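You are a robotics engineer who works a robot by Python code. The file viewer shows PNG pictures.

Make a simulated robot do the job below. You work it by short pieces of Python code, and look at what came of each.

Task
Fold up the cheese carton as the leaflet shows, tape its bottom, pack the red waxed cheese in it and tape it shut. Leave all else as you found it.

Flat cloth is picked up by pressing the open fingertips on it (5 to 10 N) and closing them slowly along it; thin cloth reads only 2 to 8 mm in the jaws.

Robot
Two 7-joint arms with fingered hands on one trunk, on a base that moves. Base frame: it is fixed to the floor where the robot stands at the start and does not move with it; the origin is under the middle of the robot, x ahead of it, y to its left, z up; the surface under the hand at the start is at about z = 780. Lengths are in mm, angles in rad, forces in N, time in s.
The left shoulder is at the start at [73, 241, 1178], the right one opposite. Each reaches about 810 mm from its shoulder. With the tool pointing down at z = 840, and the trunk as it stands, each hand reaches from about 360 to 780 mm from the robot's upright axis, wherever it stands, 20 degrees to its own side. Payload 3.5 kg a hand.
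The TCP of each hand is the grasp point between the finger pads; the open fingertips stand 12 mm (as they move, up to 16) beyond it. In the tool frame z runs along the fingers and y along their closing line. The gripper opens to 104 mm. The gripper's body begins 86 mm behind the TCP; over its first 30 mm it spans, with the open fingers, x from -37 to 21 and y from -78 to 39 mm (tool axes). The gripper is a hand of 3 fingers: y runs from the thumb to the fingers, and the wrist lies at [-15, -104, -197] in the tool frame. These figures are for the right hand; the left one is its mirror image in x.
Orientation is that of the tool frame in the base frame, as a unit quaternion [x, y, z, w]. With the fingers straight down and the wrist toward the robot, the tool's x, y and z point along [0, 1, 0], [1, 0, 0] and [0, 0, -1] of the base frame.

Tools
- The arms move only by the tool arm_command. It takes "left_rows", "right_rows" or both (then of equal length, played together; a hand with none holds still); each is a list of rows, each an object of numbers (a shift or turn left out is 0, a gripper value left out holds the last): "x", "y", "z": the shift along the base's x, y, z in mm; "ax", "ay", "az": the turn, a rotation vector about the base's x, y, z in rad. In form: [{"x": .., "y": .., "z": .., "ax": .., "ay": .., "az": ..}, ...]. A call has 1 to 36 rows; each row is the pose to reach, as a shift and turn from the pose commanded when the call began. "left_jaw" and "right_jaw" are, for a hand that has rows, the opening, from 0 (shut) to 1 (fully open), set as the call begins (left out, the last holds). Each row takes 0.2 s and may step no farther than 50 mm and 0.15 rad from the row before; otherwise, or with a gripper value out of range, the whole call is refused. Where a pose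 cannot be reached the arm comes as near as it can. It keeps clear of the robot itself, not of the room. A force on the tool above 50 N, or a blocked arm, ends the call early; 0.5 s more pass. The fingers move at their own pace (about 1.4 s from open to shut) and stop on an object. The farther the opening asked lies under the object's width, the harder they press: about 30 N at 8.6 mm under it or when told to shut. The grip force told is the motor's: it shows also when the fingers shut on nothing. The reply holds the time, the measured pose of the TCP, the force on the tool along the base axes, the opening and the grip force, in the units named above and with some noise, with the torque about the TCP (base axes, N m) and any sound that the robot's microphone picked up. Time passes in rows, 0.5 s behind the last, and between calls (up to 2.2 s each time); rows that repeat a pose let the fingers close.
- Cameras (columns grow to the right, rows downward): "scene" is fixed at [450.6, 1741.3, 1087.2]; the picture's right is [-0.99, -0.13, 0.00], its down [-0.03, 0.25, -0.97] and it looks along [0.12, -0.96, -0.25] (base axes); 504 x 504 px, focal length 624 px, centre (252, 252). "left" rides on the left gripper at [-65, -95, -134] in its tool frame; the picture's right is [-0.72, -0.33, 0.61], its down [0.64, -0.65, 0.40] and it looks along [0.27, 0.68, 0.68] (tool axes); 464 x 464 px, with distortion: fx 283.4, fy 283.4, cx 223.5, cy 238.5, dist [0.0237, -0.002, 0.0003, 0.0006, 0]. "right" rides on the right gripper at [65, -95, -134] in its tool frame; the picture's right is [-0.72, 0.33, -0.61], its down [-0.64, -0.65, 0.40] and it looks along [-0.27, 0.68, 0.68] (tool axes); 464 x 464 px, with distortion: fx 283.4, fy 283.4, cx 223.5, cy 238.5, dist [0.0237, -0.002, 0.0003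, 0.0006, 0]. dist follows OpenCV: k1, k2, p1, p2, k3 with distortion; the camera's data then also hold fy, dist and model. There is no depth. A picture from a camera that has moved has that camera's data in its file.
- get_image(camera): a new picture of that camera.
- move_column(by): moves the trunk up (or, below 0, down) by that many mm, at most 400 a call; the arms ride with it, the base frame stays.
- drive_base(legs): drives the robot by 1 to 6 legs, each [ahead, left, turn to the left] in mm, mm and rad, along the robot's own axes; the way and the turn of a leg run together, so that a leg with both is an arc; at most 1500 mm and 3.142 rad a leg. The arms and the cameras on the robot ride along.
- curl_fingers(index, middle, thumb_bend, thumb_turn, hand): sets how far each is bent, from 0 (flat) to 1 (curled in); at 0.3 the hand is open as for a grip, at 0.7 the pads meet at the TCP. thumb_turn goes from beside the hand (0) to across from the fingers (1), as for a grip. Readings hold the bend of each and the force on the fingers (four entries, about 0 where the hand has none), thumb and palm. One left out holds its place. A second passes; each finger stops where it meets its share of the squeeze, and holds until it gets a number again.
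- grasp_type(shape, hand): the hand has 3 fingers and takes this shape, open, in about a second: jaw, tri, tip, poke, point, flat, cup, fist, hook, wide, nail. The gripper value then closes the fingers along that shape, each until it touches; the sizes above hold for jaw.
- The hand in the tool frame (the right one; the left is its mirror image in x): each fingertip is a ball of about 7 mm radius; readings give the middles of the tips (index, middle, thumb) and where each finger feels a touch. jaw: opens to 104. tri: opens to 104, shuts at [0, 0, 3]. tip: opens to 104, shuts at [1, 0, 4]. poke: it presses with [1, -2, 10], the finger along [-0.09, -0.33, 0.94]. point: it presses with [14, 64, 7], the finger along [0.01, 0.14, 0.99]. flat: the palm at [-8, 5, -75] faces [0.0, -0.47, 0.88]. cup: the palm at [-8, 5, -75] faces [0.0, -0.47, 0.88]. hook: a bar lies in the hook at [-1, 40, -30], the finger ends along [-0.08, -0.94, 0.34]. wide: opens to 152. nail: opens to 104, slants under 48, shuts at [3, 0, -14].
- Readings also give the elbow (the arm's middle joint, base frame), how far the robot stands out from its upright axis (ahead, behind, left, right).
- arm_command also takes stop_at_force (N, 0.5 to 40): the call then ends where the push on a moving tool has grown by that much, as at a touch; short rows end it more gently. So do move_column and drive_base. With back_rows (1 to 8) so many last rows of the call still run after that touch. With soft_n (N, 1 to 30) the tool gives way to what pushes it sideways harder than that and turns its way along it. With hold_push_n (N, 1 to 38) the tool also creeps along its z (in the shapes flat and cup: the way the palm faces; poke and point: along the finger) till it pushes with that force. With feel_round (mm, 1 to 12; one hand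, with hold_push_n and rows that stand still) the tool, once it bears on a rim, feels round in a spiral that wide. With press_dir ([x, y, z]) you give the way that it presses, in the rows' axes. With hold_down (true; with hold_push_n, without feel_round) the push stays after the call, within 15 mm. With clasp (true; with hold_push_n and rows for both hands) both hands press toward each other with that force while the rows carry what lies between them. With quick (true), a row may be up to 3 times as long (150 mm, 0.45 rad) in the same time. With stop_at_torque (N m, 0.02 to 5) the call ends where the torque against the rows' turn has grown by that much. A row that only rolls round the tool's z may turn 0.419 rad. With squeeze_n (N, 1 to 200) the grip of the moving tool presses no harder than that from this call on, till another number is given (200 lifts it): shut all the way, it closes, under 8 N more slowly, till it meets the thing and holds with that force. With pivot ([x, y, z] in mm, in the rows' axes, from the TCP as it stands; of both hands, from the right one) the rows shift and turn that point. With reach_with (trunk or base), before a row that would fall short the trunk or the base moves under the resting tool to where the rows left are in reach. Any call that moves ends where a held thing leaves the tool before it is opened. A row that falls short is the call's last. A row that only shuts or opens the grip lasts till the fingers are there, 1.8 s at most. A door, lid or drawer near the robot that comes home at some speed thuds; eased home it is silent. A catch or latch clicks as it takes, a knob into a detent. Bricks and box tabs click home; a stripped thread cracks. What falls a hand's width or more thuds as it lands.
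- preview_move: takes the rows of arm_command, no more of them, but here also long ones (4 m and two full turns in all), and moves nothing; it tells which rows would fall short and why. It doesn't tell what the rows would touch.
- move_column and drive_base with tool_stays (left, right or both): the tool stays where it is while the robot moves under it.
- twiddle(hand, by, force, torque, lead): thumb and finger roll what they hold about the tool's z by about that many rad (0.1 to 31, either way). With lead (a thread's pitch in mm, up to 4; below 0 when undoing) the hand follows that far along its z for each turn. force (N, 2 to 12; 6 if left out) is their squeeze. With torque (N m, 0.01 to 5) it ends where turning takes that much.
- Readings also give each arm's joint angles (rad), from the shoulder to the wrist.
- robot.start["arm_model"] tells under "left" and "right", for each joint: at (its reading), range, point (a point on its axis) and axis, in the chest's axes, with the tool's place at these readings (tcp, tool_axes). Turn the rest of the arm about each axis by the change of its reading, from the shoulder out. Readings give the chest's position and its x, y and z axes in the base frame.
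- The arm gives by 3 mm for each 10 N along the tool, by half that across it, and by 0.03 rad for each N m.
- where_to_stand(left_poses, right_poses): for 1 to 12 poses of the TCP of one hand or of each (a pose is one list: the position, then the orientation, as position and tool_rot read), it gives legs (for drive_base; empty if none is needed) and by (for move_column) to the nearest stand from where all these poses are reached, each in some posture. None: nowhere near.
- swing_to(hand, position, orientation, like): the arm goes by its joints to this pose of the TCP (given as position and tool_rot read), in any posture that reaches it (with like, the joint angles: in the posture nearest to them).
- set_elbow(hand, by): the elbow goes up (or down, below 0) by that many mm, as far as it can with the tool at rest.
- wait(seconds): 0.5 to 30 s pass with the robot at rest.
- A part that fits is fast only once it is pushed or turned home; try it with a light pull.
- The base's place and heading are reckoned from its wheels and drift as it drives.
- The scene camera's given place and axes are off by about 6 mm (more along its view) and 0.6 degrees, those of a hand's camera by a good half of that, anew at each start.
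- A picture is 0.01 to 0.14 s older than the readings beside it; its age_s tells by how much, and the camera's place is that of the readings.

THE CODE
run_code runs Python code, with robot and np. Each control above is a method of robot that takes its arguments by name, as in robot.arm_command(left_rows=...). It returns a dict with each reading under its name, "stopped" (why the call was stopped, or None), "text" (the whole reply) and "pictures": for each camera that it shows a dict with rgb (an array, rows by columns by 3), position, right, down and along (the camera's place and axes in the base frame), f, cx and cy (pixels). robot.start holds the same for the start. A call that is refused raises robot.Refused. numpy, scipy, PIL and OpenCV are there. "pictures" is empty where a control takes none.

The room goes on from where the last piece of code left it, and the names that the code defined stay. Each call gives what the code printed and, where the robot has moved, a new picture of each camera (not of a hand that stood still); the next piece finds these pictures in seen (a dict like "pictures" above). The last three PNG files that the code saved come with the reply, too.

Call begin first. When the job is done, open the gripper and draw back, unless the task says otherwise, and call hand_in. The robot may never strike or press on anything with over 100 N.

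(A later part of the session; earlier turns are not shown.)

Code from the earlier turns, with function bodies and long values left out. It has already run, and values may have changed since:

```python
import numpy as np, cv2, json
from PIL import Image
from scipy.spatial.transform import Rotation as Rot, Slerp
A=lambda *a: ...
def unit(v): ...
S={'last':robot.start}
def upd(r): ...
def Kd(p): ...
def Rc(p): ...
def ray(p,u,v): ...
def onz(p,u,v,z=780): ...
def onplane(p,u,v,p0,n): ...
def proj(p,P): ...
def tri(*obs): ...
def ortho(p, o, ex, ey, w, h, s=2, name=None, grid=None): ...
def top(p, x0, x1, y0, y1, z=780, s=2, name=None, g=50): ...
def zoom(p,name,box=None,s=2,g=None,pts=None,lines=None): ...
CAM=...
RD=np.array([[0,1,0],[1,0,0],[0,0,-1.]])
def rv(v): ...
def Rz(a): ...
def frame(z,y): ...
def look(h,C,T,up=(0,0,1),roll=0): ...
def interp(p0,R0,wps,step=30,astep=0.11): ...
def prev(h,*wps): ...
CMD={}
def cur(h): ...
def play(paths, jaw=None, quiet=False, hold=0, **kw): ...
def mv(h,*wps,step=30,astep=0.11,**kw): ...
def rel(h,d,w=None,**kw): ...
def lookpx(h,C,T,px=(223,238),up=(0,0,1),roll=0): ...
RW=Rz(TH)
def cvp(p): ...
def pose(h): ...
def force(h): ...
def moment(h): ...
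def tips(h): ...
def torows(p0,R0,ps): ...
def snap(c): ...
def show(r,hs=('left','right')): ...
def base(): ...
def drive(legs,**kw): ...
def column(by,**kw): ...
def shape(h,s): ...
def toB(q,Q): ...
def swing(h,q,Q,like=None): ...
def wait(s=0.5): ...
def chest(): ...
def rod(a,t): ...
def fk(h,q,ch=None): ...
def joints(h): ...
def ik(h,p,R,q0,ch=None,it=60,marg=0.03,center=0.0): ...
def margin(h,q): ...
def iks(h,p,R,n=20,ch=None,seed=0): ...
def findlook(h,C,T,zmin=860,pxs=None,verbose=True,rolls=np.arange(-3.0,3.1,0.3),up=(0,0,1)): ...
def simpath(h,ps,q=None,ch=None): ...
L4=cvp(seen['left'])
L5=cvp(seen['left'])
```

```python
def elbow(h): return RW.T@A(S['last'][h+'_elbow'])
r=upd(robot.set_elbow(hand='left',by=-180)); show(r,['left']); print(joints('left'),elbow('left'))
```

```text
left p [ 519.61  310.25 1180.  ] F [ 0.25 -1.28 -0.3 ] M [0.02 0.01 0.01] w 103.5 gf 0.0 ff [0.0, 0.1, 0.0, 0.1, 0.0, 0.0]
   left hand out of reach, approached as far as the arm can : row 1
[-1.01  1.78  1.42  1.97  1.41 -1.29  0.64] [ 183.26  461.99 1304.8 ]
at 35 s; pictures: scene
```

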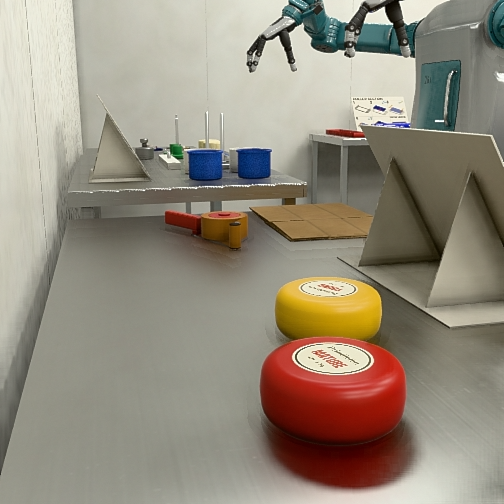

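```python
CMD.clear()
mv('right',(A(560,-330,1180),RD),quiet=True)
sol=iks('left',[680,40,1170],RD)
for o in sol: print(o)
like=[o[0] for o in sol if o[0][0]>1 and o[0][4]>0][0]
try:
    swing('left',[680,40,1170],RD,like=like)
except robot.Refused as e: print('refused',e)
print(joints('left'),elbow('left'))
```

```text
(array([ 1.94,  0.37, -1.69,  1.28, -1.83,  1.24, -2.17]), 0.7710320515076938, array([ 380.23,  254.07, 1343.34]))
(array([ 1.45,  0.22, -0.82,  1.28,  0.64, -1.68,  0.67]), 0.330640118120469, array([ 396.61,  215.8 , 1224.21]))
left p [ 680.11   40.14 1169.7 ] F [ 0.12 -0.8   0.2 ] M [ 0.02 -0.01  0.  ] w 103.6 gf 0.0 ff [0.0, 0.0, 0.0, 0.1, 0.0, 0.1]
[ 1.46  0.22 -0.84  1.27  0.66 -1.67  0.68] [ 397.    217.47 1227.4 ]
at 41 s; pictures: scene, right, left
```

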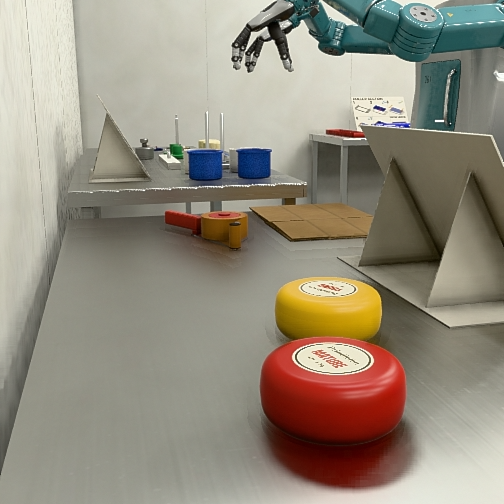

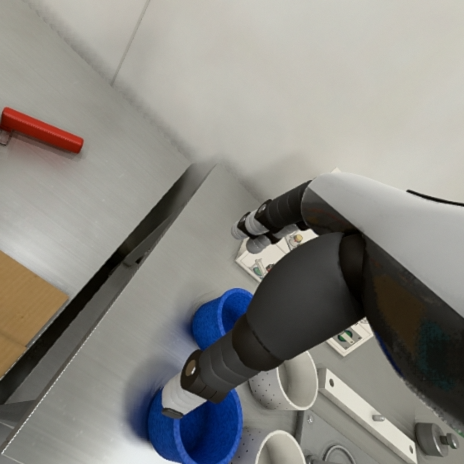

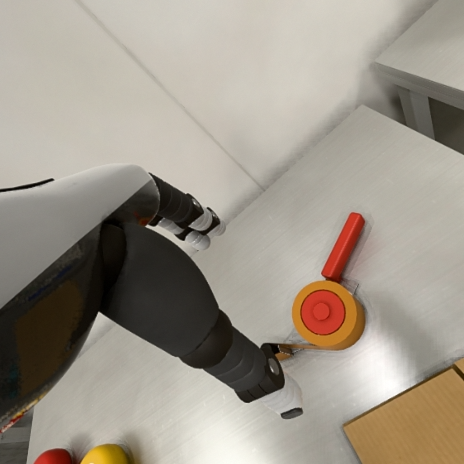

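```python
L8=cvp(seen['left'])
column(-160); print(elbow('left'),elbow('right'))
for C in ([700,150,1020],[660,150,1000],[720,170,1050],[680,200,1000],[740,170,1020]):
    print(C); findlook('left',C,[800,150,800])
```

```text
left p [ 679.25   38.22 1012.6 ] F [-0.3   0.33  0.3 ] M [ 0.03 -0.02 -0.01] w 103.6 gf 0.0 ff [0.0, 0.1, 0.0, 0.0, 0.1, 0.0]
right p [ 560.44 -329.01 1023.2 ] F [ 0.11 -0.26 -0.8 ] M [-0.03  0.03  0.01] w 103.7 gf 0.0 ff [0.0, 0.2, 0.1, 0.0, 0.0, 0.1]
chest [144.3, -18.3, 1107.6] [-200.0, 554.0]
[ 439.52  200.99 1015.3 ] [ 324.25 -558.56 1092.8 ]
[700, 150, 1020]
1.02 [774.08 233.87 883.31] [-0.08  0.05 -1.  ] (370, 230) 0.6 [ 1.37  0.35 -0.53  0.96  0.44 -1.42  0.3 ]
1.42 [796.2  226.91 893.37] [-0.05  0.19 -0.98] (370, 230) 0.9 [ 1.48  0.3  -0.6   0.77  0.52 -1.3  -0.02]
2.12 [815.46 213.08 902.12] [ 0.02  0.31 -0.95] (370, 230) 1.2 [ 1.6   0.21 -0.67  0.52  0.62 -1.18 -0.37]
[660, 150, 1000]
0.94 [757.85 233.87 879.18] [ 0.1   0.05 -0.99] (370, 230) 0.6 [ 1.15  0.47 -0.49  1.34  0.4  -1.36  0.44]
1.17 [777.76 226.91 893.12] [ 0.13  0.19 -0.97] (370, 230) 0.9 [ 1.25  0.45 -0.57  1.24  0.47 -1.29  0.15]
1.67 [795.09 213.08 905.25] [ 0.19  0.31 -0.93] (370, 230) 1.2 [ 1.34  0.42 -0.66  1.14  0.54 -1.22 -0.13]
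[720, 170, 1050]
1.29 [750.05 240.17 890.69] [-0.18 -0.2  -0.96] (370, 230) -0.0 [ 1.4   0.34 -0.41  0.9   0.44 -1.6   0.55]
1.38 [774.08 242.38 898.21] [-0.2  -0.05 -0.98] (370, 230) 0.3 [ 1.53  0.29 -0.49  0.64  0.5  -1.44  0.21]
[680, 200, 1000]
2.22 [814.83 227.14 889.14] [ 0.16  0.13 -0.98] (370, 230) 0.9 [ 1.44  0.37 -0.55  0.75  0.83 -1.1  -0.52]
2.8 [825.88 207.55 900.67] [ 0.27  0.22 -0.94] (370, 230) 1.2 [ 1.5   0.33 -0.62  0.67  0.92 -1.08 -0.83]
3.1 [813.05 246.69 893.59] [ 0.17  0.59 -0.79] (300, 130) 1.5 [ 1.61  0.24 -0.82  0.52  0.7  -1.18 -0.9 ]
[740, 170, 1020]
at 43 s; pictures: scene, right, left
```

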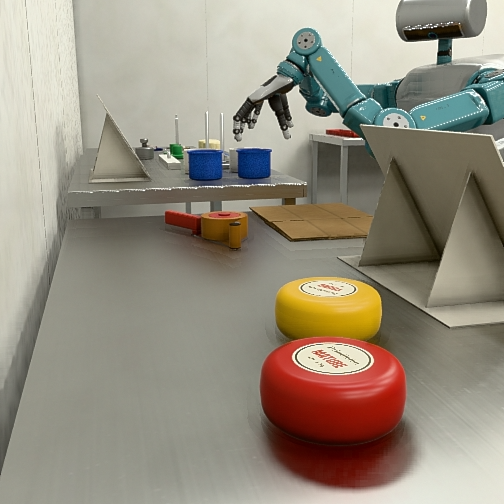

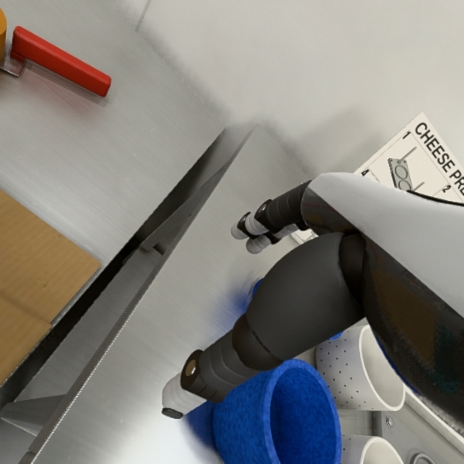

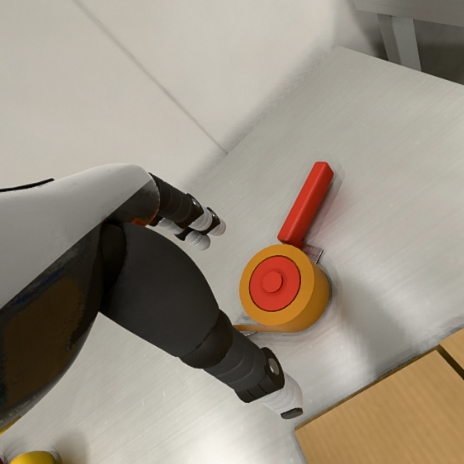

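```python
L9=cvp(seen['left'])
from scipy.spatial import cKDTree
def mkleaf(off=A(0,0,0)):
    P=[]
    for y in np.arange(310,745,15):
        for t in np.linspace(0,1,20): P.append(A(406,y,780)*(1-t)+A(556,y,1047)*t)
        for x in np.arange(406,610,20): P.append(A(x,y,782))
    return cKDTree(np.array(P)+off)
LEAF=mkleaf()
def armpts(h,q,ch=None):
    t,Q,pts,_=fk(h,q,ch); out=[]
    for a,b,r in((pts[1],pts[3],60),(pts[3],pts[5],58),(pts[5],t+Q@A(0,0,-80),48)):
        for s in np.linspace(0,1,8): out.append(np.r_[a*(1-s)+b*s,r])
    out.append(np.r_[t+Q@CAM[h][0],30])
    for v in([0,60,0],[0,-60,0],[0,60,-50],[0,-50,-60]): out.append(np.r_[t+Q@A(v),18])
    return np.array(out)
def clear(h,q,ch=None):
    a=armpts(h,q,ch); d=LEAF.query(a[:,:3])[0]-a[:,3]
    m=(a[:25,0]>352-a[:25,3]); tb=(a[:25,2]-a[:25,3]-780)[m]
    return round(d.min()), round(tb.min()) if len(tb) else 999
def check(h,*wps,step=50):
    wps=[w if (isinstance(w,tuple) and len(w)==2) else (w,None) for w in wps]
    ps=interp(*cur(h),wps,step,0.2); o=simpath(h,ps)
    cl=np.array([clear(h,x[0]) for x in o])
    print(h,'maxerr',round(max(x[1] for x in o),1),round(max(x[2] for x in o),3),'margin',round(min(margin(h,x[0]) for x in o),2),'clear leaf/table',cl.min(0),'q',o[-1][0],'elbow',o[-1][3][3])
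    print('   ',prev(h,*interp(*cur(h),wps,150,0.5))['text'].split('\n')[0])
print(clear('left',joints('left')))
r=upd(robot.set_elbow(hand='left',by=110)); CMD.clear(); print(joints('left'),elbow('left'),clear('left',joints('left')))
for C in ([720,100,1030],[700,100,1010],[740,100,1040]):
    o=findlook('left',C,[800,150,800])
    if o: check('left',o)
```

```text
(82, 176)
[ 1.84  0.45 -1.28  1.54  1.03 -1.55  1.02] [ 430.83  277.48 1123.8 ] (89, 261)
1.12 [756.74 213.66 899.86] [-0.17  0.11 -0.98] (370, 230) 0.9 [ 1.73  0.43 -1.41  0.95  0.92 -1.45  0.89]
1.25 [733.99 207.65 890.64] [-0.12 -0.02 -0.99] (370, 230) 0.6 [ 1.69  0.5  -1.38  1.12  0.9  -1.56  1.26]
1.39 [780.67 212.31 907.89] [-0.18  0.26 -0.95] (370, 230) 1.2 [ 1.77  0.31 -1.43  0.71  0.97 -1.33  0.49]
left maxerr 0.0 0.0 margin 0.49 clear leaf/table [ 43 150] q [ 1.78  0.43 -1.51  0.95  1.   -1.41  0.91] elbow [ 433.6   272.06 1098.37]
    every row is in reach
0.94 [758.57 215.27 889.63] [-0.07  0.17 -0.98] (370, 230) 0.9 [ 1.69  0.51 -1.43  1.12  0.83 -1.38  0.93]
1.13 [736.27 211.91 878.21] [-0.04  0.03 -1.  ] (370, 230) 0.6 [ 1.65  0.57 -1.4   1.27  0.81 -1.48  1.28]
1.17 [781.45 211.25 899.58] [-0.07  0.31 -0.95] (370, 230) 1.2 [ 1.73  0.42 -1.45  0.95  0.88 -1.28  0.56]
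left maxerr 0.0 0.0 margin 0.5 clear leaf/table [ 29 140] q [ 1.73  0.51 -1.5   1.12  0.88 -1.35  0.95] elbow [ 424.08  294.84 1085.96]
    every row is in reach
1.41 [753.33 211.22 903.41] [-0.24  0.04 -0.97] (370, 230) 0.9 [ 1.76  0.34 -1.4   0.77  0.97 -1.51  0.91]
1.52 [731.12 201.78 895.89] [-0.18 -0.09 -0.98] (370, 230) 0.6 [ 1.72  0.43 -1.37  0.98  0.95 -1.63  1.31]
1.81 [777.64 213.48 909.95] [-0.27  0.18 -0.95] (370, 230) 1.2 [ 1.8   0.15 -1.42  0.35  1.02 -1.34  0.43]
left maxerr 0.0 0.0 margin 0.47 clear leaf/table [ 56 153] q [ 1.8   0.35 -1.52  0.77  1.07 -1.47  0.94] elbow [ 441.1   247.54 1105.34]
    every row is in reach
at 45 s; pictures: scene
```

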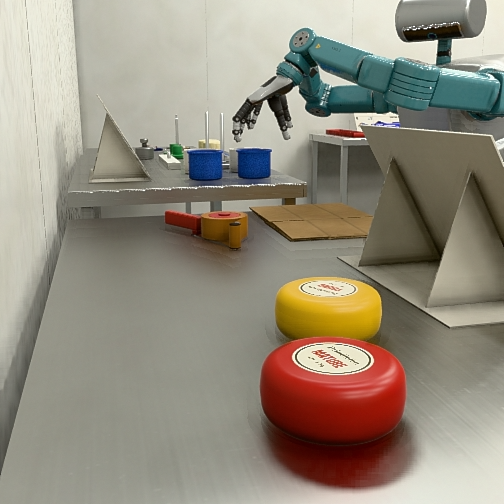

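```python
q,Q=o
p0,R0=cur('left'); mid=interp(p0,R0,[(q,Q)],10); 
mv('left',mid[len(mid)//2],quiet=True); print(elbow('left'),clear('left',joints('left')))
if clear('left',joints('left'))[0]>50:
    mv('left',(q,Q)); print(elbow('left'),clear('left',joints('left')))
G3=snap('left'); zoom(G3,'a.png',(280,80,464,300),5,g=20); top(G3,720,880,60,230,z=800,s=6,name='b.png',g=20)
```

```text
[ 429.57  282.8  1105.5 ] (67, 202)
left p [752.28 212.18 903.6 ] F [0.2  0.78 0.2 ] M [-0.05 -0.02 -0.04] w 103.6 gf 0.1 ff [0.0, 0.1, 0.0, 0.0, 0.0, 0.0]
[ 440.    246.53 1091.9 ] (51, 154)
at 47 s; pictures: scene, left, a.png, b.png
```

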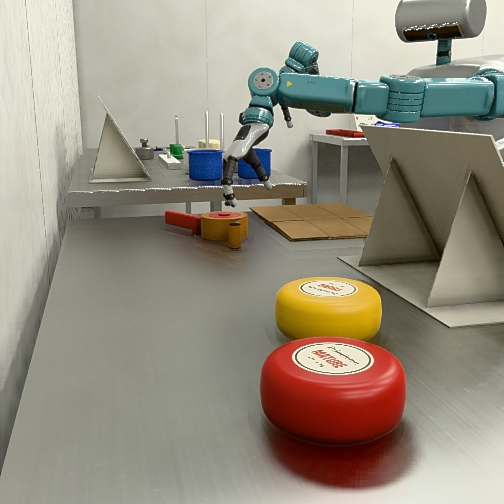

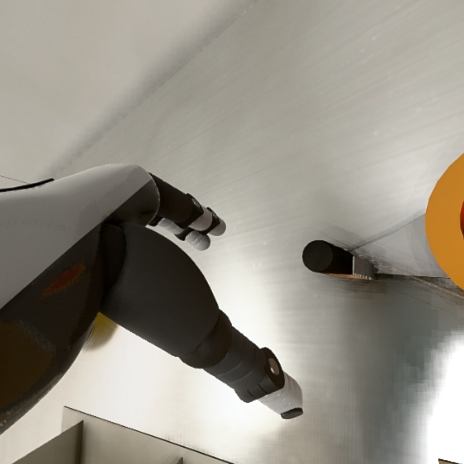

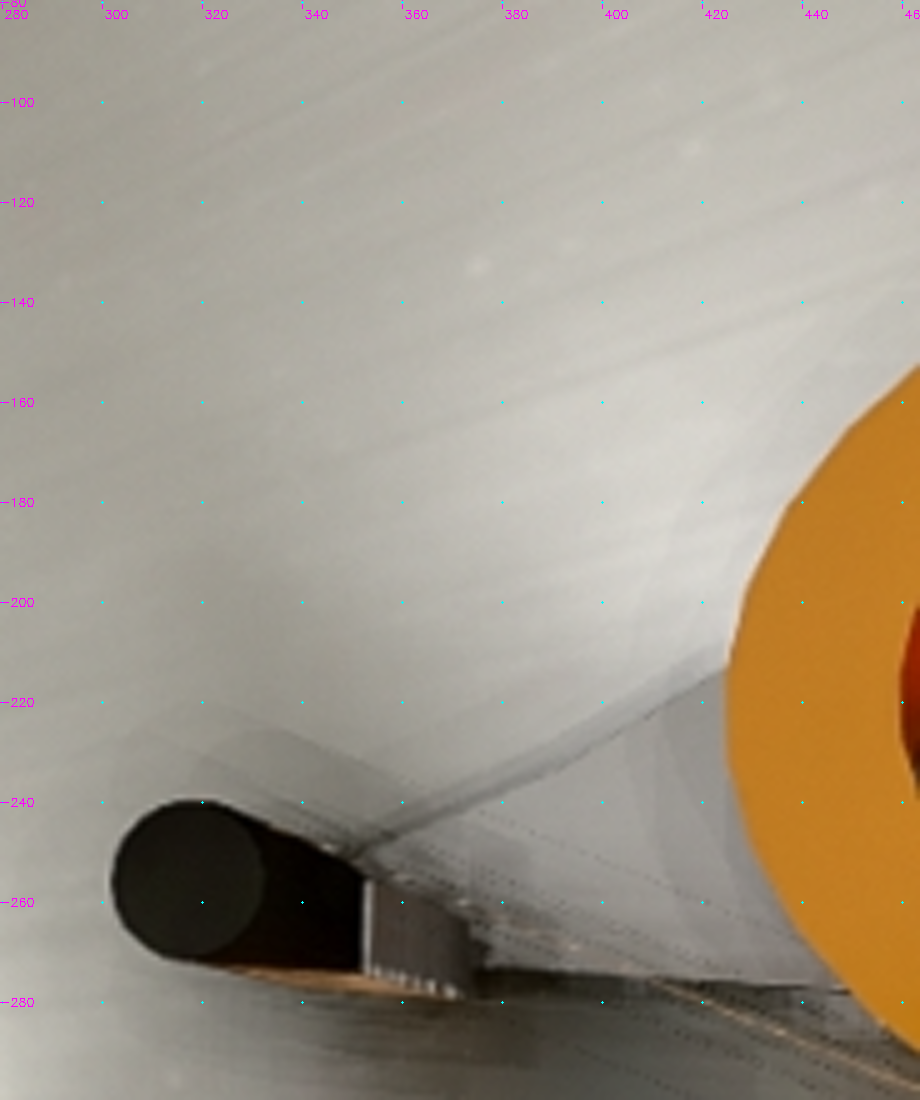

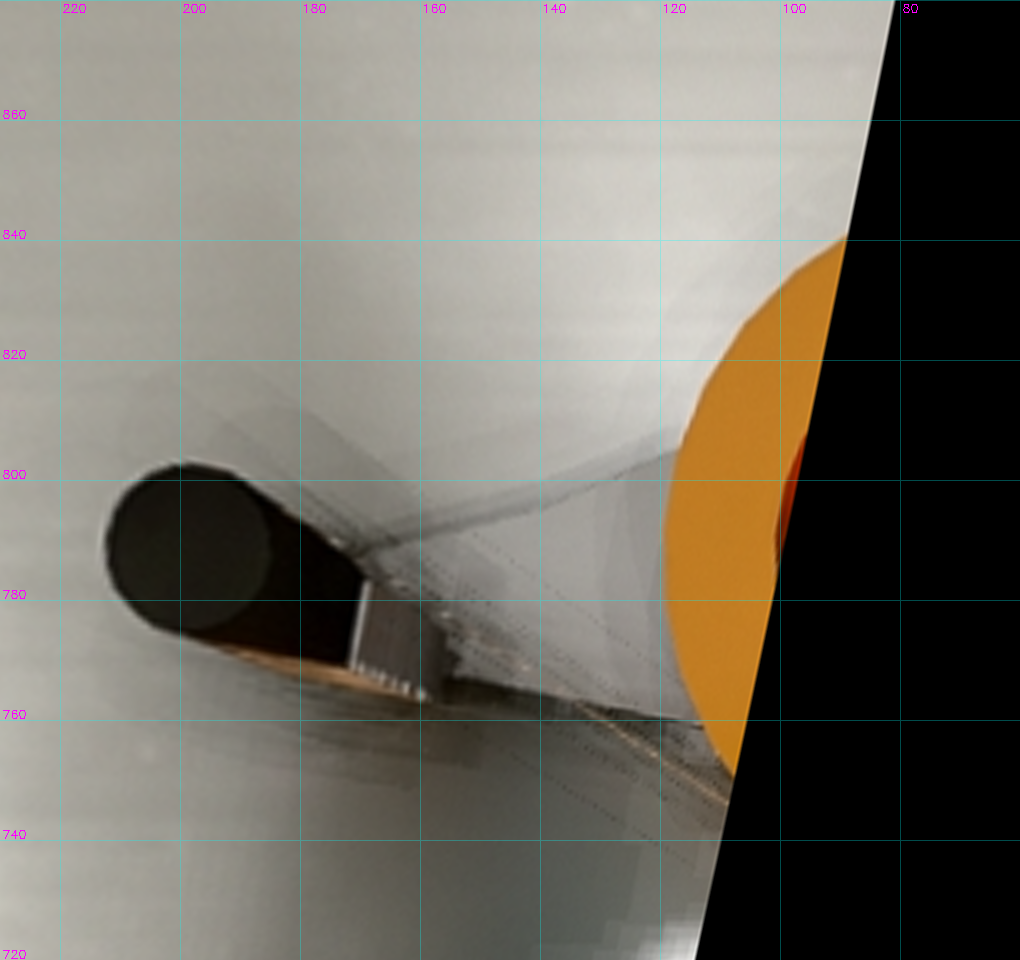

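```python
mv('left',(A(700,130,980),None),(A(600,60,1020),RD),quiet=True); print(elbow('left'),clear('left',joints('left')))
G4=snap('left')
mv('right',(A(560,-260,1020),RD),quiet=True)
drive([[-220,0,0]])
for C in ([150,-100,900],[180,-120,880],[200,-150,900],[220,-150,920]):
    print(C); findlook('right',C,[370,-70,785],zmin=600)
```

```text
[ 408.7   326.69 1122.8 ] (105, 271)
left p [ 384.34   60.11 1022.  ] F [-0.06  0.67 -0.1 ] M [-0.02  0.02  0.03] w 103.6 gf 0.0 ff [0.0, 0.0, 0.1, 0.0, 0.0, 0.1]
right p [ 342.44 -260.49 1021.7 ] F [ 0.04 -0.45 -0.5 ] M [ 0.    0.   -0.02] w 103.7 gf 0.0 ff [0.1, 0.1, 0.0, 0.0, 0.1, 0.0]
base [-163.49  -69.64    0.  ]
[150, -100, 900]
1.3 [ 254.07 -168.24  774.62] [ 0.   -0.14 -0.99] (220, 100) -0.9 [ 1.26  0.58 -1.56  2.3  -2.73  1.74 -1.73]
1.42 [ 241.24 -145.98  755.89] [-0.04  0.12 -0.99] (220, 100) -0.6 [ 1.24  0.64 -1.64  2.32 -2.78  1.54 -1.42]
1.53 [ 268.68 -182.89  798.76] [ 0.07 -0.39 -0.92] (220, 100) -1.2 [ 1.39  0.49 -1.62  2.27 -2.67  1.88 -1.92]
[180, -120, 880]
1.4 [ 294.88 -174.22  757.25] [ 0.05 -0.13 -0.99] (220, 100) -0.9 [ 1.21  0.65 -1.5   2.19 -2.78  1.5  -1.93]
1.44 [ 279.95 -153.55  738.26] [-0.02  0.12 -0.99] (220, 100) -0.6 [ 1.21  0.71 -1.58  2.19 -2.78  1.3  -1.64]
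1.64 [ 310.52 -187.16  781.72] [ 0.14 -0.37 -0.92] (220, 100) -1.2 [ 1.34  0.57 -1.59  2.17 -2.77  1.66 -2.12]
[200, -150, 900]
1.36 [ 291.33 -170.99  750.26] [-0.13  0.08 -0.99] (220, 100) -0.6 [ 1.12  0.75 -1.33  2.12 -2.51  1.23 -2.06]
1.44 [ 311.43 -187.83  768.24] [-0.02 -0.17 -0.99] (220, 100) -0.9 [ 1.23  0.7  -1.4   2.12 -2.55  1.37 -2.24]
1.46 [ 321.15 -182.32  775.57] [ 0.1   0.06 -0.99] (150, 130) -0.6 [ 1.29  0.79 -1.56  2.2  -2.78  1.23 -1.79]
[220, -150, 920]
1.24 [ 328.64 -183.67  784.84] [-0.01  0.01 -1.  ] (150, 130) -0.6 [ 1.21  0.74 -1.33  2.12 -2.57  1.31 -2.06]
1.28 [ 295.72 -175.22  762.41] [-0.24  0.01 -0.97] (220, 100) -0.6 [ 1.19  0.71 -1.3   2.04 -2.31  1.31 -2.2 ]
1.31 [ 307.41 -172.12  768.09] [-0.1   0.23 -0.97] (150, 130) -0.3 [ 1.1   0.78 -1.29  2.14 -2.56  1.23 -1.83]
at 53 s; pictures: scene, right, left
```

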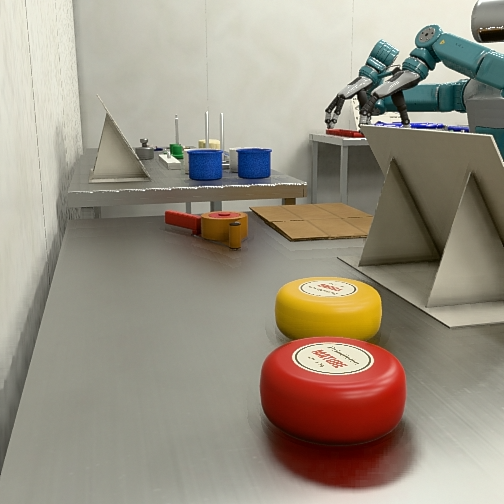

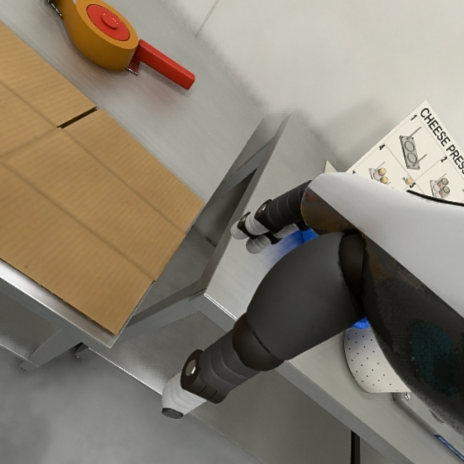

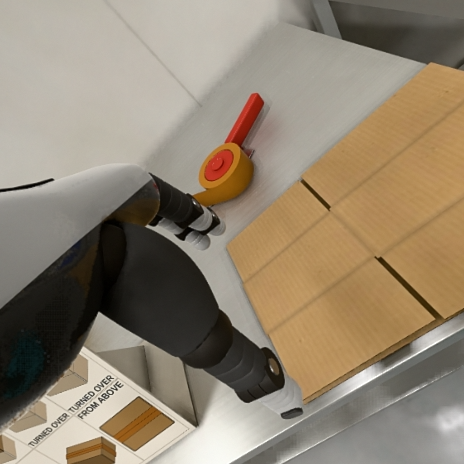

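```python
L10=cvp(seen['left']); R4=cvp(seen['right'])
q,Q=lookpx('right',[135,-90,880],[370,-70,785],px=(200,120),roll=-0.8); print(q,[q+Q@A(v) for v in([0,74,11],[0,-68,11])])
w=[(A(260,-220,950),RD),(q+A(0,0,100),Q),(q,Q)]
check('right',*w)
```

```text
[ 254.04 -156.05  767.43] [array([ 328.74, -152.06,  768.53]), array([ 188.87, -160.85,  745.62])]
right maxerr 7.8 0.018 margin 0.03 clear leaf/table [447 250] q [ 1.79  0.33 -2.24  2.34 -2.74  1.61 -0.95] elbow [ 225.68 -386.58 1083.2 ]
    right hand would fall short: row 2 (row 2: joint 4 at its end (1 is at the shoulder); short by 69.0 mm and 0.122 rad; another posture of the arm reaches the last pose; with reach_with the robot looks for a place from which the rows are in reach)
at 53 s; pictures: scene
```

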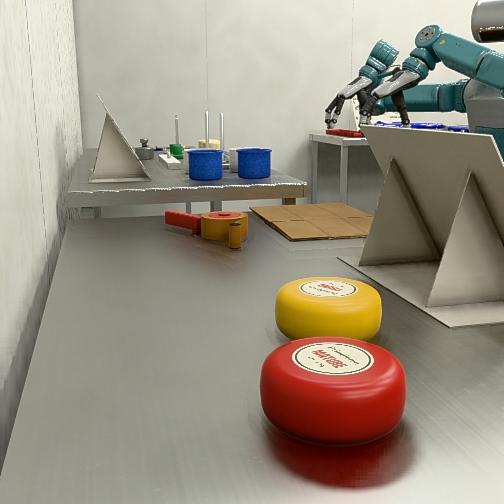

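```python
L10=snap('left'); R4=snap('right')
a=ortho(L10,[366,170,830],[0,-1,0],[0,0,-1],280,80,4); b=ortho(R4,[366,-40,830],[0,-1,0],[0,0,-1],280,80,4)
Image.fromarray(np.vstack([a,b])).save('a.png')
zoom(L10,'b.png',(280,240,464,420),5,g=20)
```

```text
at 53 s; pictures: a.png, b.png
```

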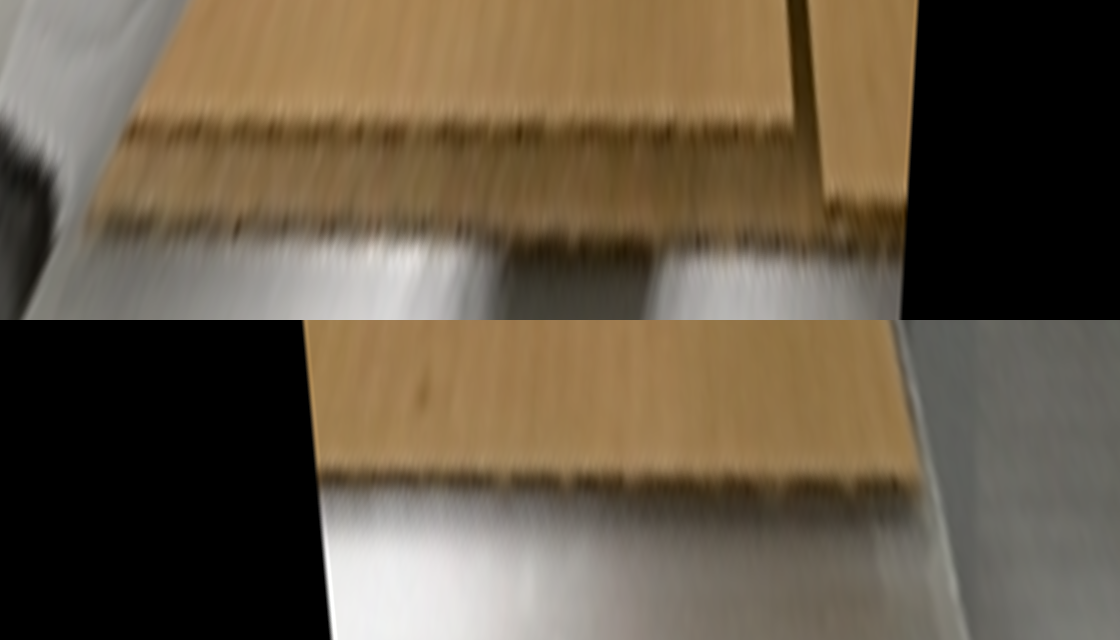

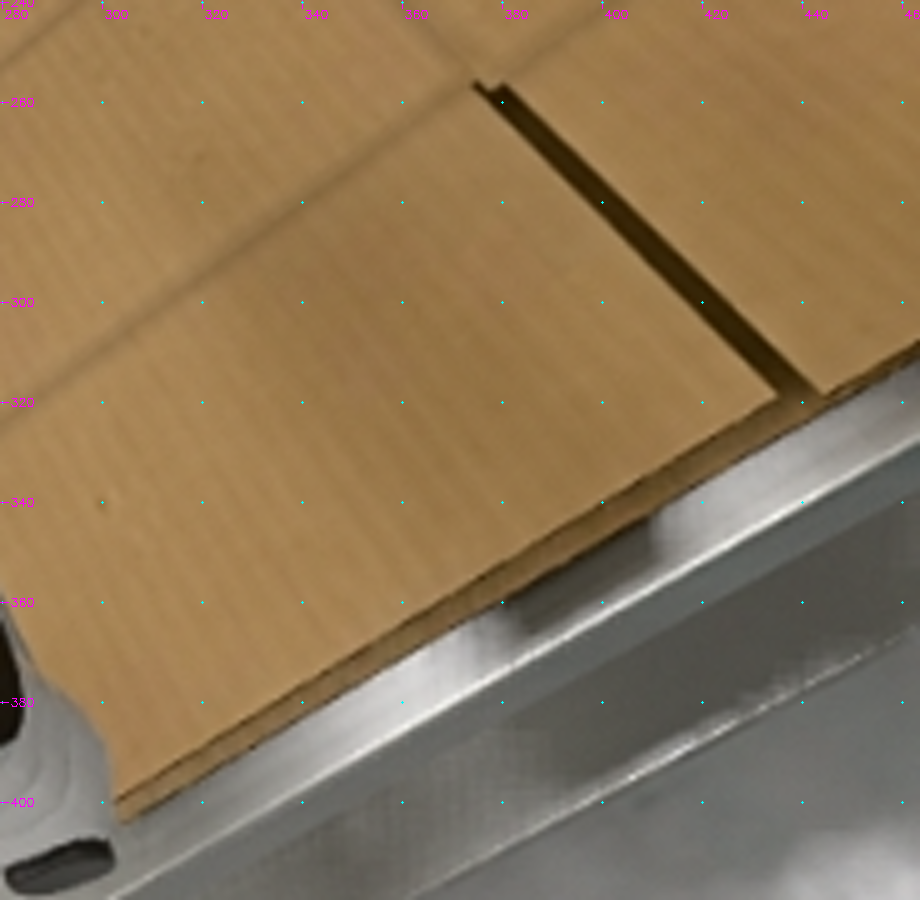

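```python
column(120)
q,Q=lookpx('right',[125,-90,860],[370,-70,785],px=(200,120),roll=-0.8); print(q,[q+Q@A(v) for v in([0,74,11],[0,-68,11])])
w=[(A(330,-220,950),RD),(q+A(20,0,100),Q),(q,Q)]
check('right',*w)
```

```text
left p [ 384.95   60.3  1139.1 ] F [0.45 0.04 0.5 ] M [ 0.01 -0.03  0.01] w 103.6 gf 0.1 ff [0.1, 0.1, 0.1, 0.0, 0.0, 0.1]
right p [ 343.65 -260.42 1139.3 ] F [0.07 0.19 0.  ] M [-0.03  0.03 -0.03] w 103.7 gf 0.1 ff [0.1, 0.0, 0.0, 0.0, 0.1, 0.0]
chest [-92.2, -110.2, 1226.6] [-321.0, 433.0]
[ 253.11 -155.71  757.65] [array([ 327.45, -152.  ,  765.23]), array([ 190.06, -160.1 ,  730.26])]
right maxerr 10.3 0.057 margin 0.03 clear leaf/table [436 171] q [ 1.52  0.05 -2.54  1.84 -2.83  1.4  -0.69] elbow [ 187.98 -307.37 1150.65]
    right hand would fall short: row 4 (row 4: joint 3, 5 at its end (1 is at the shoulder); short by 35.0 mm and 0.017 rad; another posture of the arm reaches the last pose; with reach_with the robot looks for a place from which the rows are in reach)
at 55 s; pictures: scene, right, left
```

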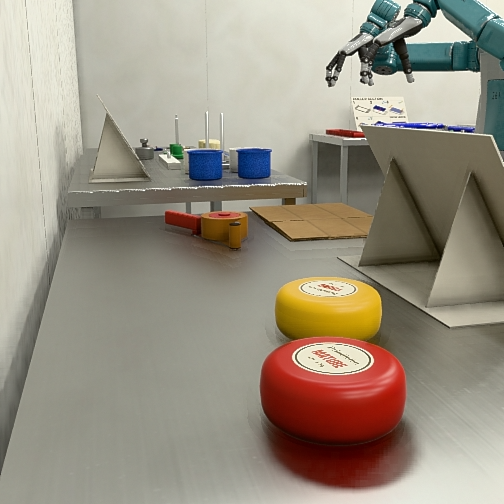

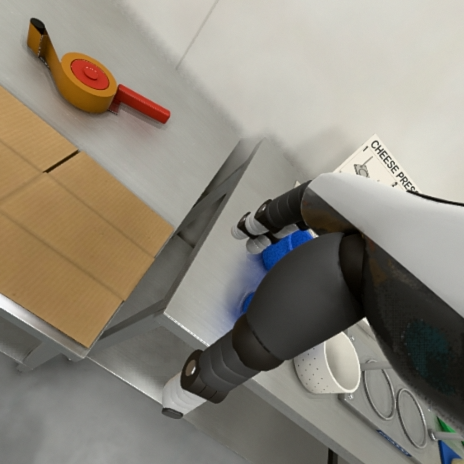

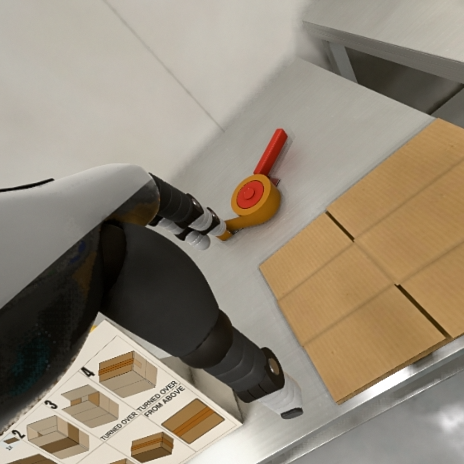

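```python
print(joints('right'))
j=A(1.0,0.5,-0.9,1.7,-2.3,0.35,-2.2); t,Q,pts,_=fk('right',j); print(t,Q[:,2],Q[:,1],pts[3])
check('right',(t,Q))
```

```text
[ 1.64  0.79 -1.12  1.99 -2.02  1.69 -2.08]
[ 423.85  -49.63 1117.33] [ 0.2   0.88 -0.44] [0.84 0.08 0.54] [ 119.11 -434.38 1064.33]
right maxerr 0.0 0.0 margin 0.43 clear leaf/table [360 299] q [ 1.08  0.55 -1.02  1.7  -2.42  0.29 -2.  ] elbow [ 125.06 -445.68 1083.11]
    every row is in reach
at 55 s; pictures: scene
```

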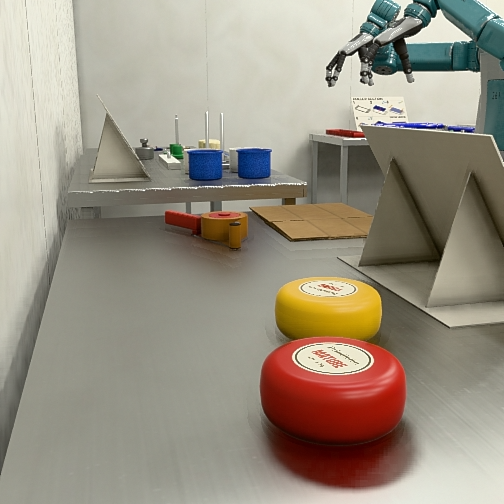

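```python
mv('left',(A(370,200,1150),RD),quiet=True); print(clear('left',joints('left')))
mv('right',(t,Q),quiet=True); j=joints('right'); print(j)
like=j.copy(); like[4]+=np.pi; like[5]*=-1; like[6]+=np.pi
try: swing('right',t,Q,like=like)
except robot.Refused as e: print(e)
print(joints('right'))
```

```text
(181, 405)
[ 1.06  0.54 -0.99  1.7  -2.4   0.3  -2.04]
right p [ 422.98  -49.1  1116.6 ] F [-0.51  0.63  0.7 ] M [-0.04 -0.01  0.  ] w 103.7 gf 0.0 ff [0.0, 0.0, 0.0, 0.0, 0.0, 0.1]
[ 1.05  0.53 -0.97  1.7   0.78 -0.31  1.06]
at 63 s; pictures: scene, right, left
```

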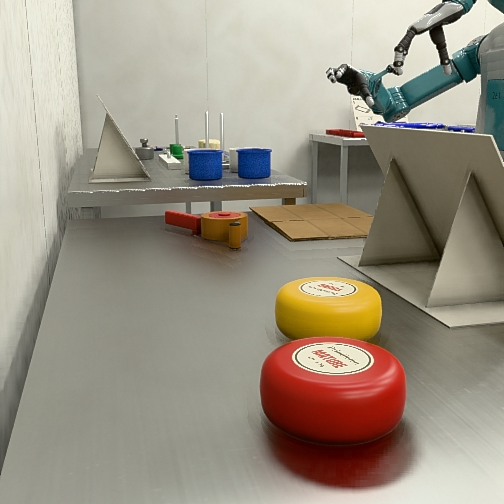

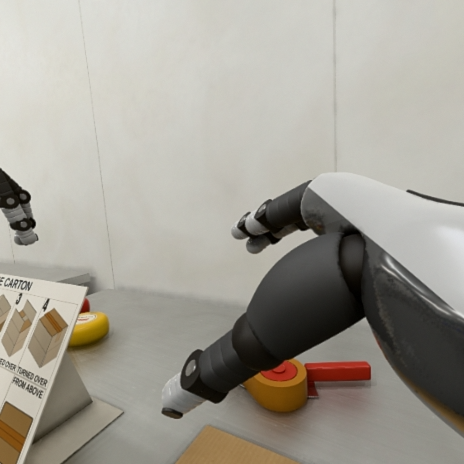

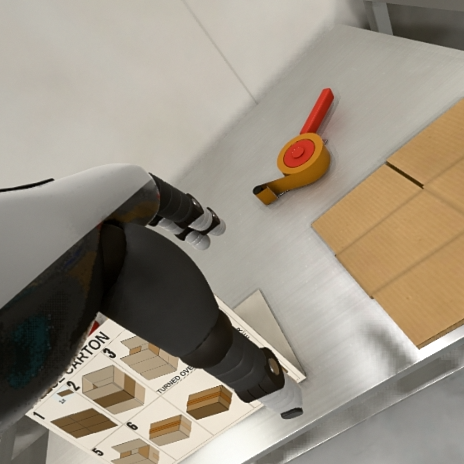

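```python
q,Q=lookpx('right',[115,-90,860],[370,-70,785],px=(200,120),roll=-0.8); print(q,[q+Q@A(v) for v in([0,74,11],[0,-68,11])])
w=[(A(330,-180,980),RD),(q+A(10,0,100),Q),(q,Q)]
check('right',*w)
if prev('right',*interp(*cur('right'),w,150,0.5)).get('every row is in reach') is not None:
    mv('right',*w); E1=snap('right'); ortho(E1,[366,160,830],[0,-1,0],[0,0,-1],460,80,2.4,name='a.png'); zoom(E1,'b.png',(0,0,400,260),3)
```

```text
[ 244.01 -156.03  758.99] [array([ 318.27, -152.57,  767.38]), array([ 181.24, -160.2 ,  730.91])]
right maxerr 0.0 0.0 margin 0.33 clear leaf/table [375 232] q [ 0.61  0.52 -1.46  1.89 -0.37 -1.35  1.49] elbow [  27.39 -432.96  983.07]
    every row is in reach
right p [ 245.12 -155.85  757.4 ] F [-0.37  0.15 -0.4 ] M [-0.01  0.05 -0.02] w 103.7 gf 0.1 ff [0.1, 0.1, 0.1, 0.1, 0.0, 0.0]
at 68 s; pictures: scene, right, a.png, b.png
```

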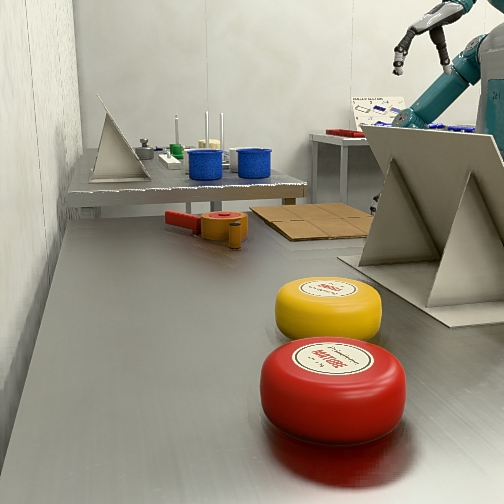

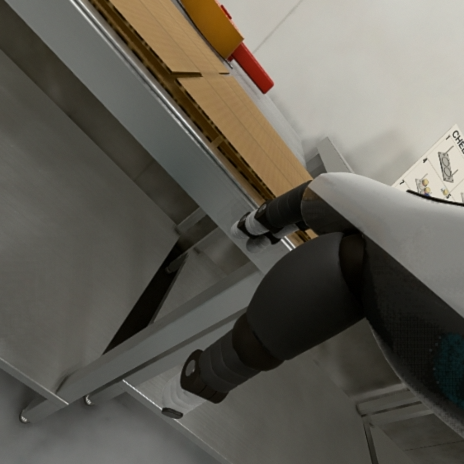

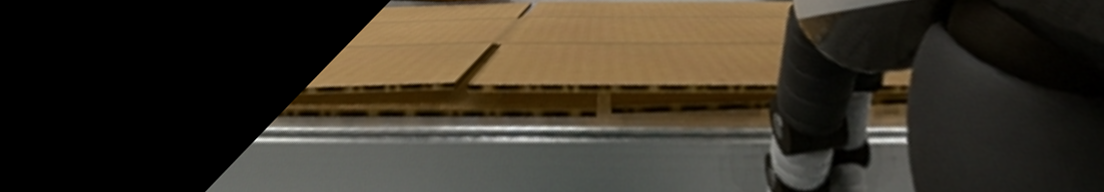

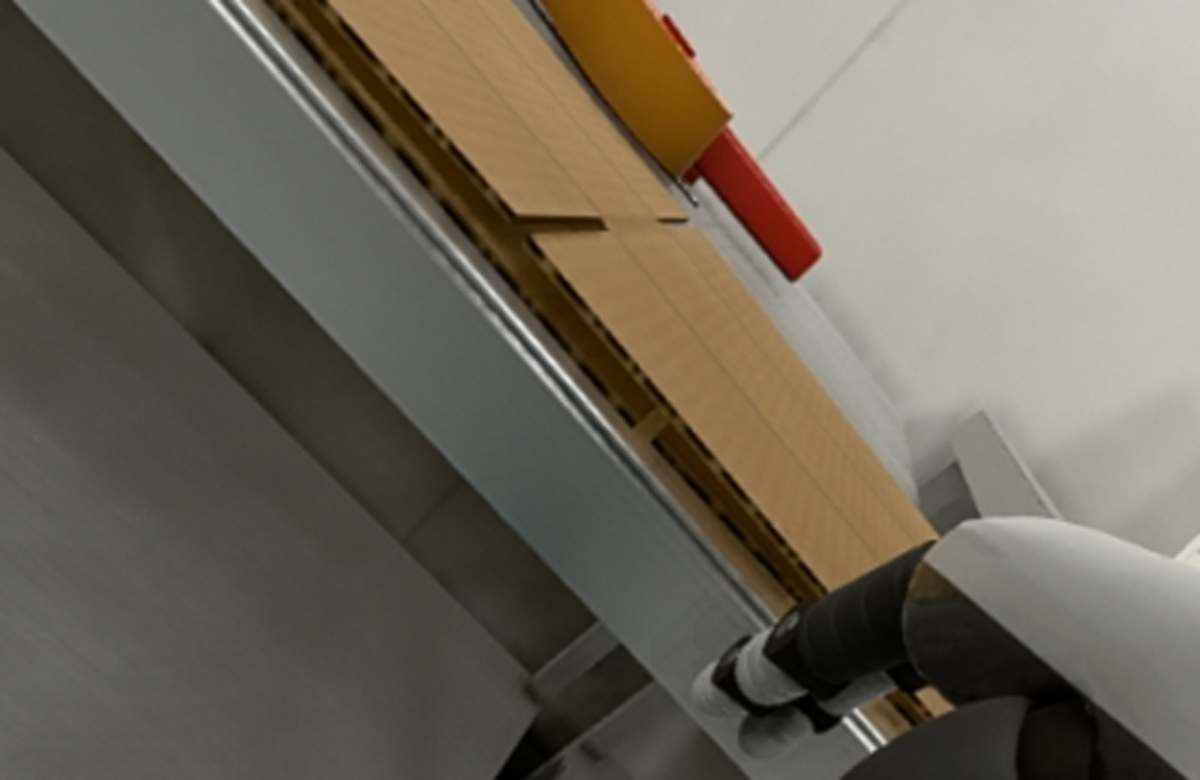

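```python
mv('right',(q+A(10,0,120),Q),(A(340,-200,1050),RD),(A(380,-260,1100),RD),quiet=True)
mv('left',(A(370,100,1150),RD),quiet=True)
drive([[150,0,0]])
for h,C,T in(('right',[450,-200,1150],[510,-280,780]),('left',[450,80,1150],[510,140,780])):
    o=findlook(h,C,T); check(h,o)
```

```text
left p [ 513.99   98.3  1151.4 ] F [ 0.49 -0.4   0.1 ] M [ 0.01  0.01 -0.04] w 103.6 gf 0.0 ff [0.0, 0.0, 0.0, 0.0, 0.0, 0.0]
right p [ 527.56 -261.44 1099.5 ] F [-0.31 -0.52 -0.2 ] M [ 0.01 -0.   -0.01] w 103.7 gf 0.1 ff [0.1, 0.0, 0.0, 0.0, 0.0, 0.0]
base [-22.29 -67.3    0.  ]
0.82 [ 478.81 -310.37 1015.11] [-0.36 -0.19 -0.91] (90, 230) -1.5 [ 1.39  0.67 -1.16  1.76  0.97 -1.93  1.  ]
0.96 [ 501.79 -304.93 1017.66] [-0.34 -0.34 -0.88] (90, 230) -1.8 [ 1.43  0.61 -1.18  1.64  0.96 -1.85  0.67]
1.26 [ 455.46 -308.89 1011.01] [-0.34 -0.05 -0.94] (90, 230) -1.2 [ 1.47  0.74 -1.29  1.87  1.07 -1.92  1.42]
right maxerr 0.0 0.0 margin 0.29 clear leaf/table [501 260] q [ 1.67  0.72 -1.53  1.76  1.17 -1.72  1.12] elbow [ 285.43 -486.64 1223.18]
    every row is in reach
0.77 [ 493.61  185.3  1015.03] [-0.33  0.24 -0.91] (370, 230) 1.5 [ 1.37  0.69 -1.12  1.72  0.94 -1.86  0.81]
0.88 [ 468.73  187.95 1011.43] [-0.34  0.1  -0.94] (370, 230) 1.2 [ 1.36  0.75 -1.13  1.83  0.97 -1.93  1.16]
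1.14 [ 516.78  175.43 1017.19] [-0.28  0.38 -0.88] (370, 230) 1.8 [ 1.42  0.63 -1.17  1.61  0.96 -1.77  0.49]
left maxerr 0.0 0.0 margin 0.28 clear leaf/table [102 260] q [ 1.71  0.75 -1.58  1.72  1.18 -1.62  0.94] elbow [ 280.88  355.26 1231.03]
    every row is in reach
at 75 s; pictures: scene, right, left
```

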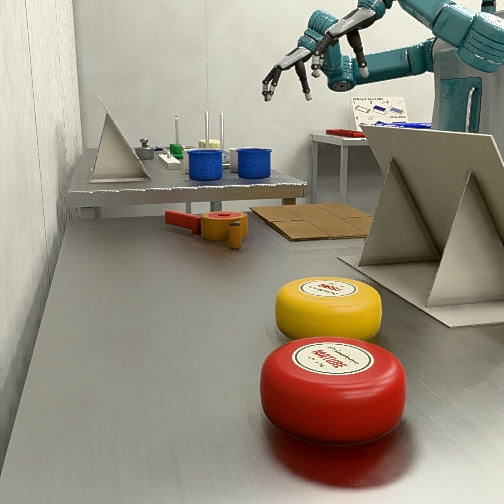

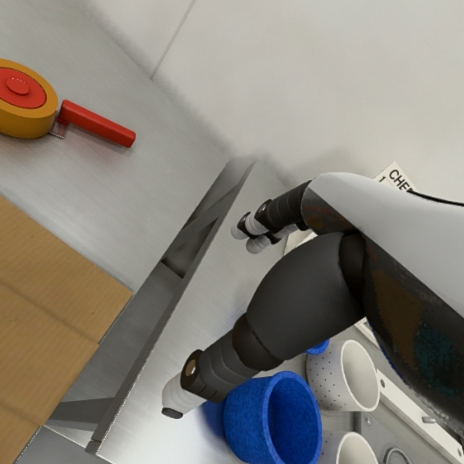

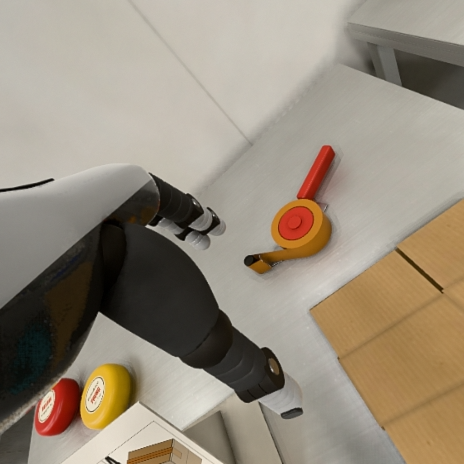

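```python
R5=cvp(seen['right']); L11=cvp(seen['left'])
def mv2(Lw,Rw,step=30,astep=0.11,**kw):
    # equal numbers of waypoints
    pl,pr=cur('left'),cur('right'); a=[];b=[]
    for wl,wr in zip(Lw,Rw):
        wl=(A(wl[0]),pl[1] if wl[1] is None else wl[1]); wr=(A(wr[0]),pr[1] if wr[1] is None else wr[1])
        n=max(len(interp(*pl,[wl],step,astep)),len(interp(*pr,[wr],step,astep)))
        for (p0,R0),(p1,R1),o in((pl,wl,a),(pr,wr,b)):
            w=Rot.from_matrix(R1@R0.T).as_rotvec()
            for i in range(1,n+1): o.append((p0+(p1-p0)*i/n,rv(w*i/n)@R0))
        pl,pr=wl,wr
    return play({'left':a,'right':b},**kw)
def Rx(a): return rv([a,0,0])
def Ry(a): return rv([0,a,0])
D=np.pi/180
QL=Ry(10*D)@RD; QR=Ry(10*D)@RD
check('left',(A(490,170,930),QL)); check('right',(A(490,-330,930),QR))
mv2([(A(490,170,930),QL)],[(A(490,-330,930),QR)])
a=snap('left'); b=snap('right'); L12,R6=a,b
top(a,330,700,-100,330,z=785,s=2.2,name='a.png',g=20); top(b,330,750,-480,-100,z=790,s=2.2,name='b.png',g=20)
print(clear('left',joints('left')))
```

```text
left maxerr 0.0 0.0 margin 0.34 clear leaf/table [ 95 181] q [ 1.31  0.91 -1.37  1.87  0.94 -1.28  1.  ] elbow [ 234.65  393.05 1155.7 ]
    every row is in reach
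right maxerr 0.0 0.0 margin 0.44 clear leaf/table [529 181] q [ 1.22  0.95 -1.25  1.86  0.93 -1.29  0.92] elbow [ 219.89 -539.34 1145.18]
    every row is in reach
left p [489.48 171.41 929.8 ] F [-0.06  0.13 -0.4 ] M [-0.01  0.01 -0.03] w 103.6 gf 0.1 ff [0.0, 0.1, 0.1, 0.0, 0.1, 0.0]
right p [ 489.55 -330.23  932.6 ] F [ 0.09  0.5  -0.1 ] M [ 0.03 -0.   -0.02] w 103.7 gf 0.0 ff [0.1, 0.0, 0.0, 0.0, 0.1, 0.0]
(94, 181)
at 78 s; pictures: scene, right, left, a.png, b.png
```

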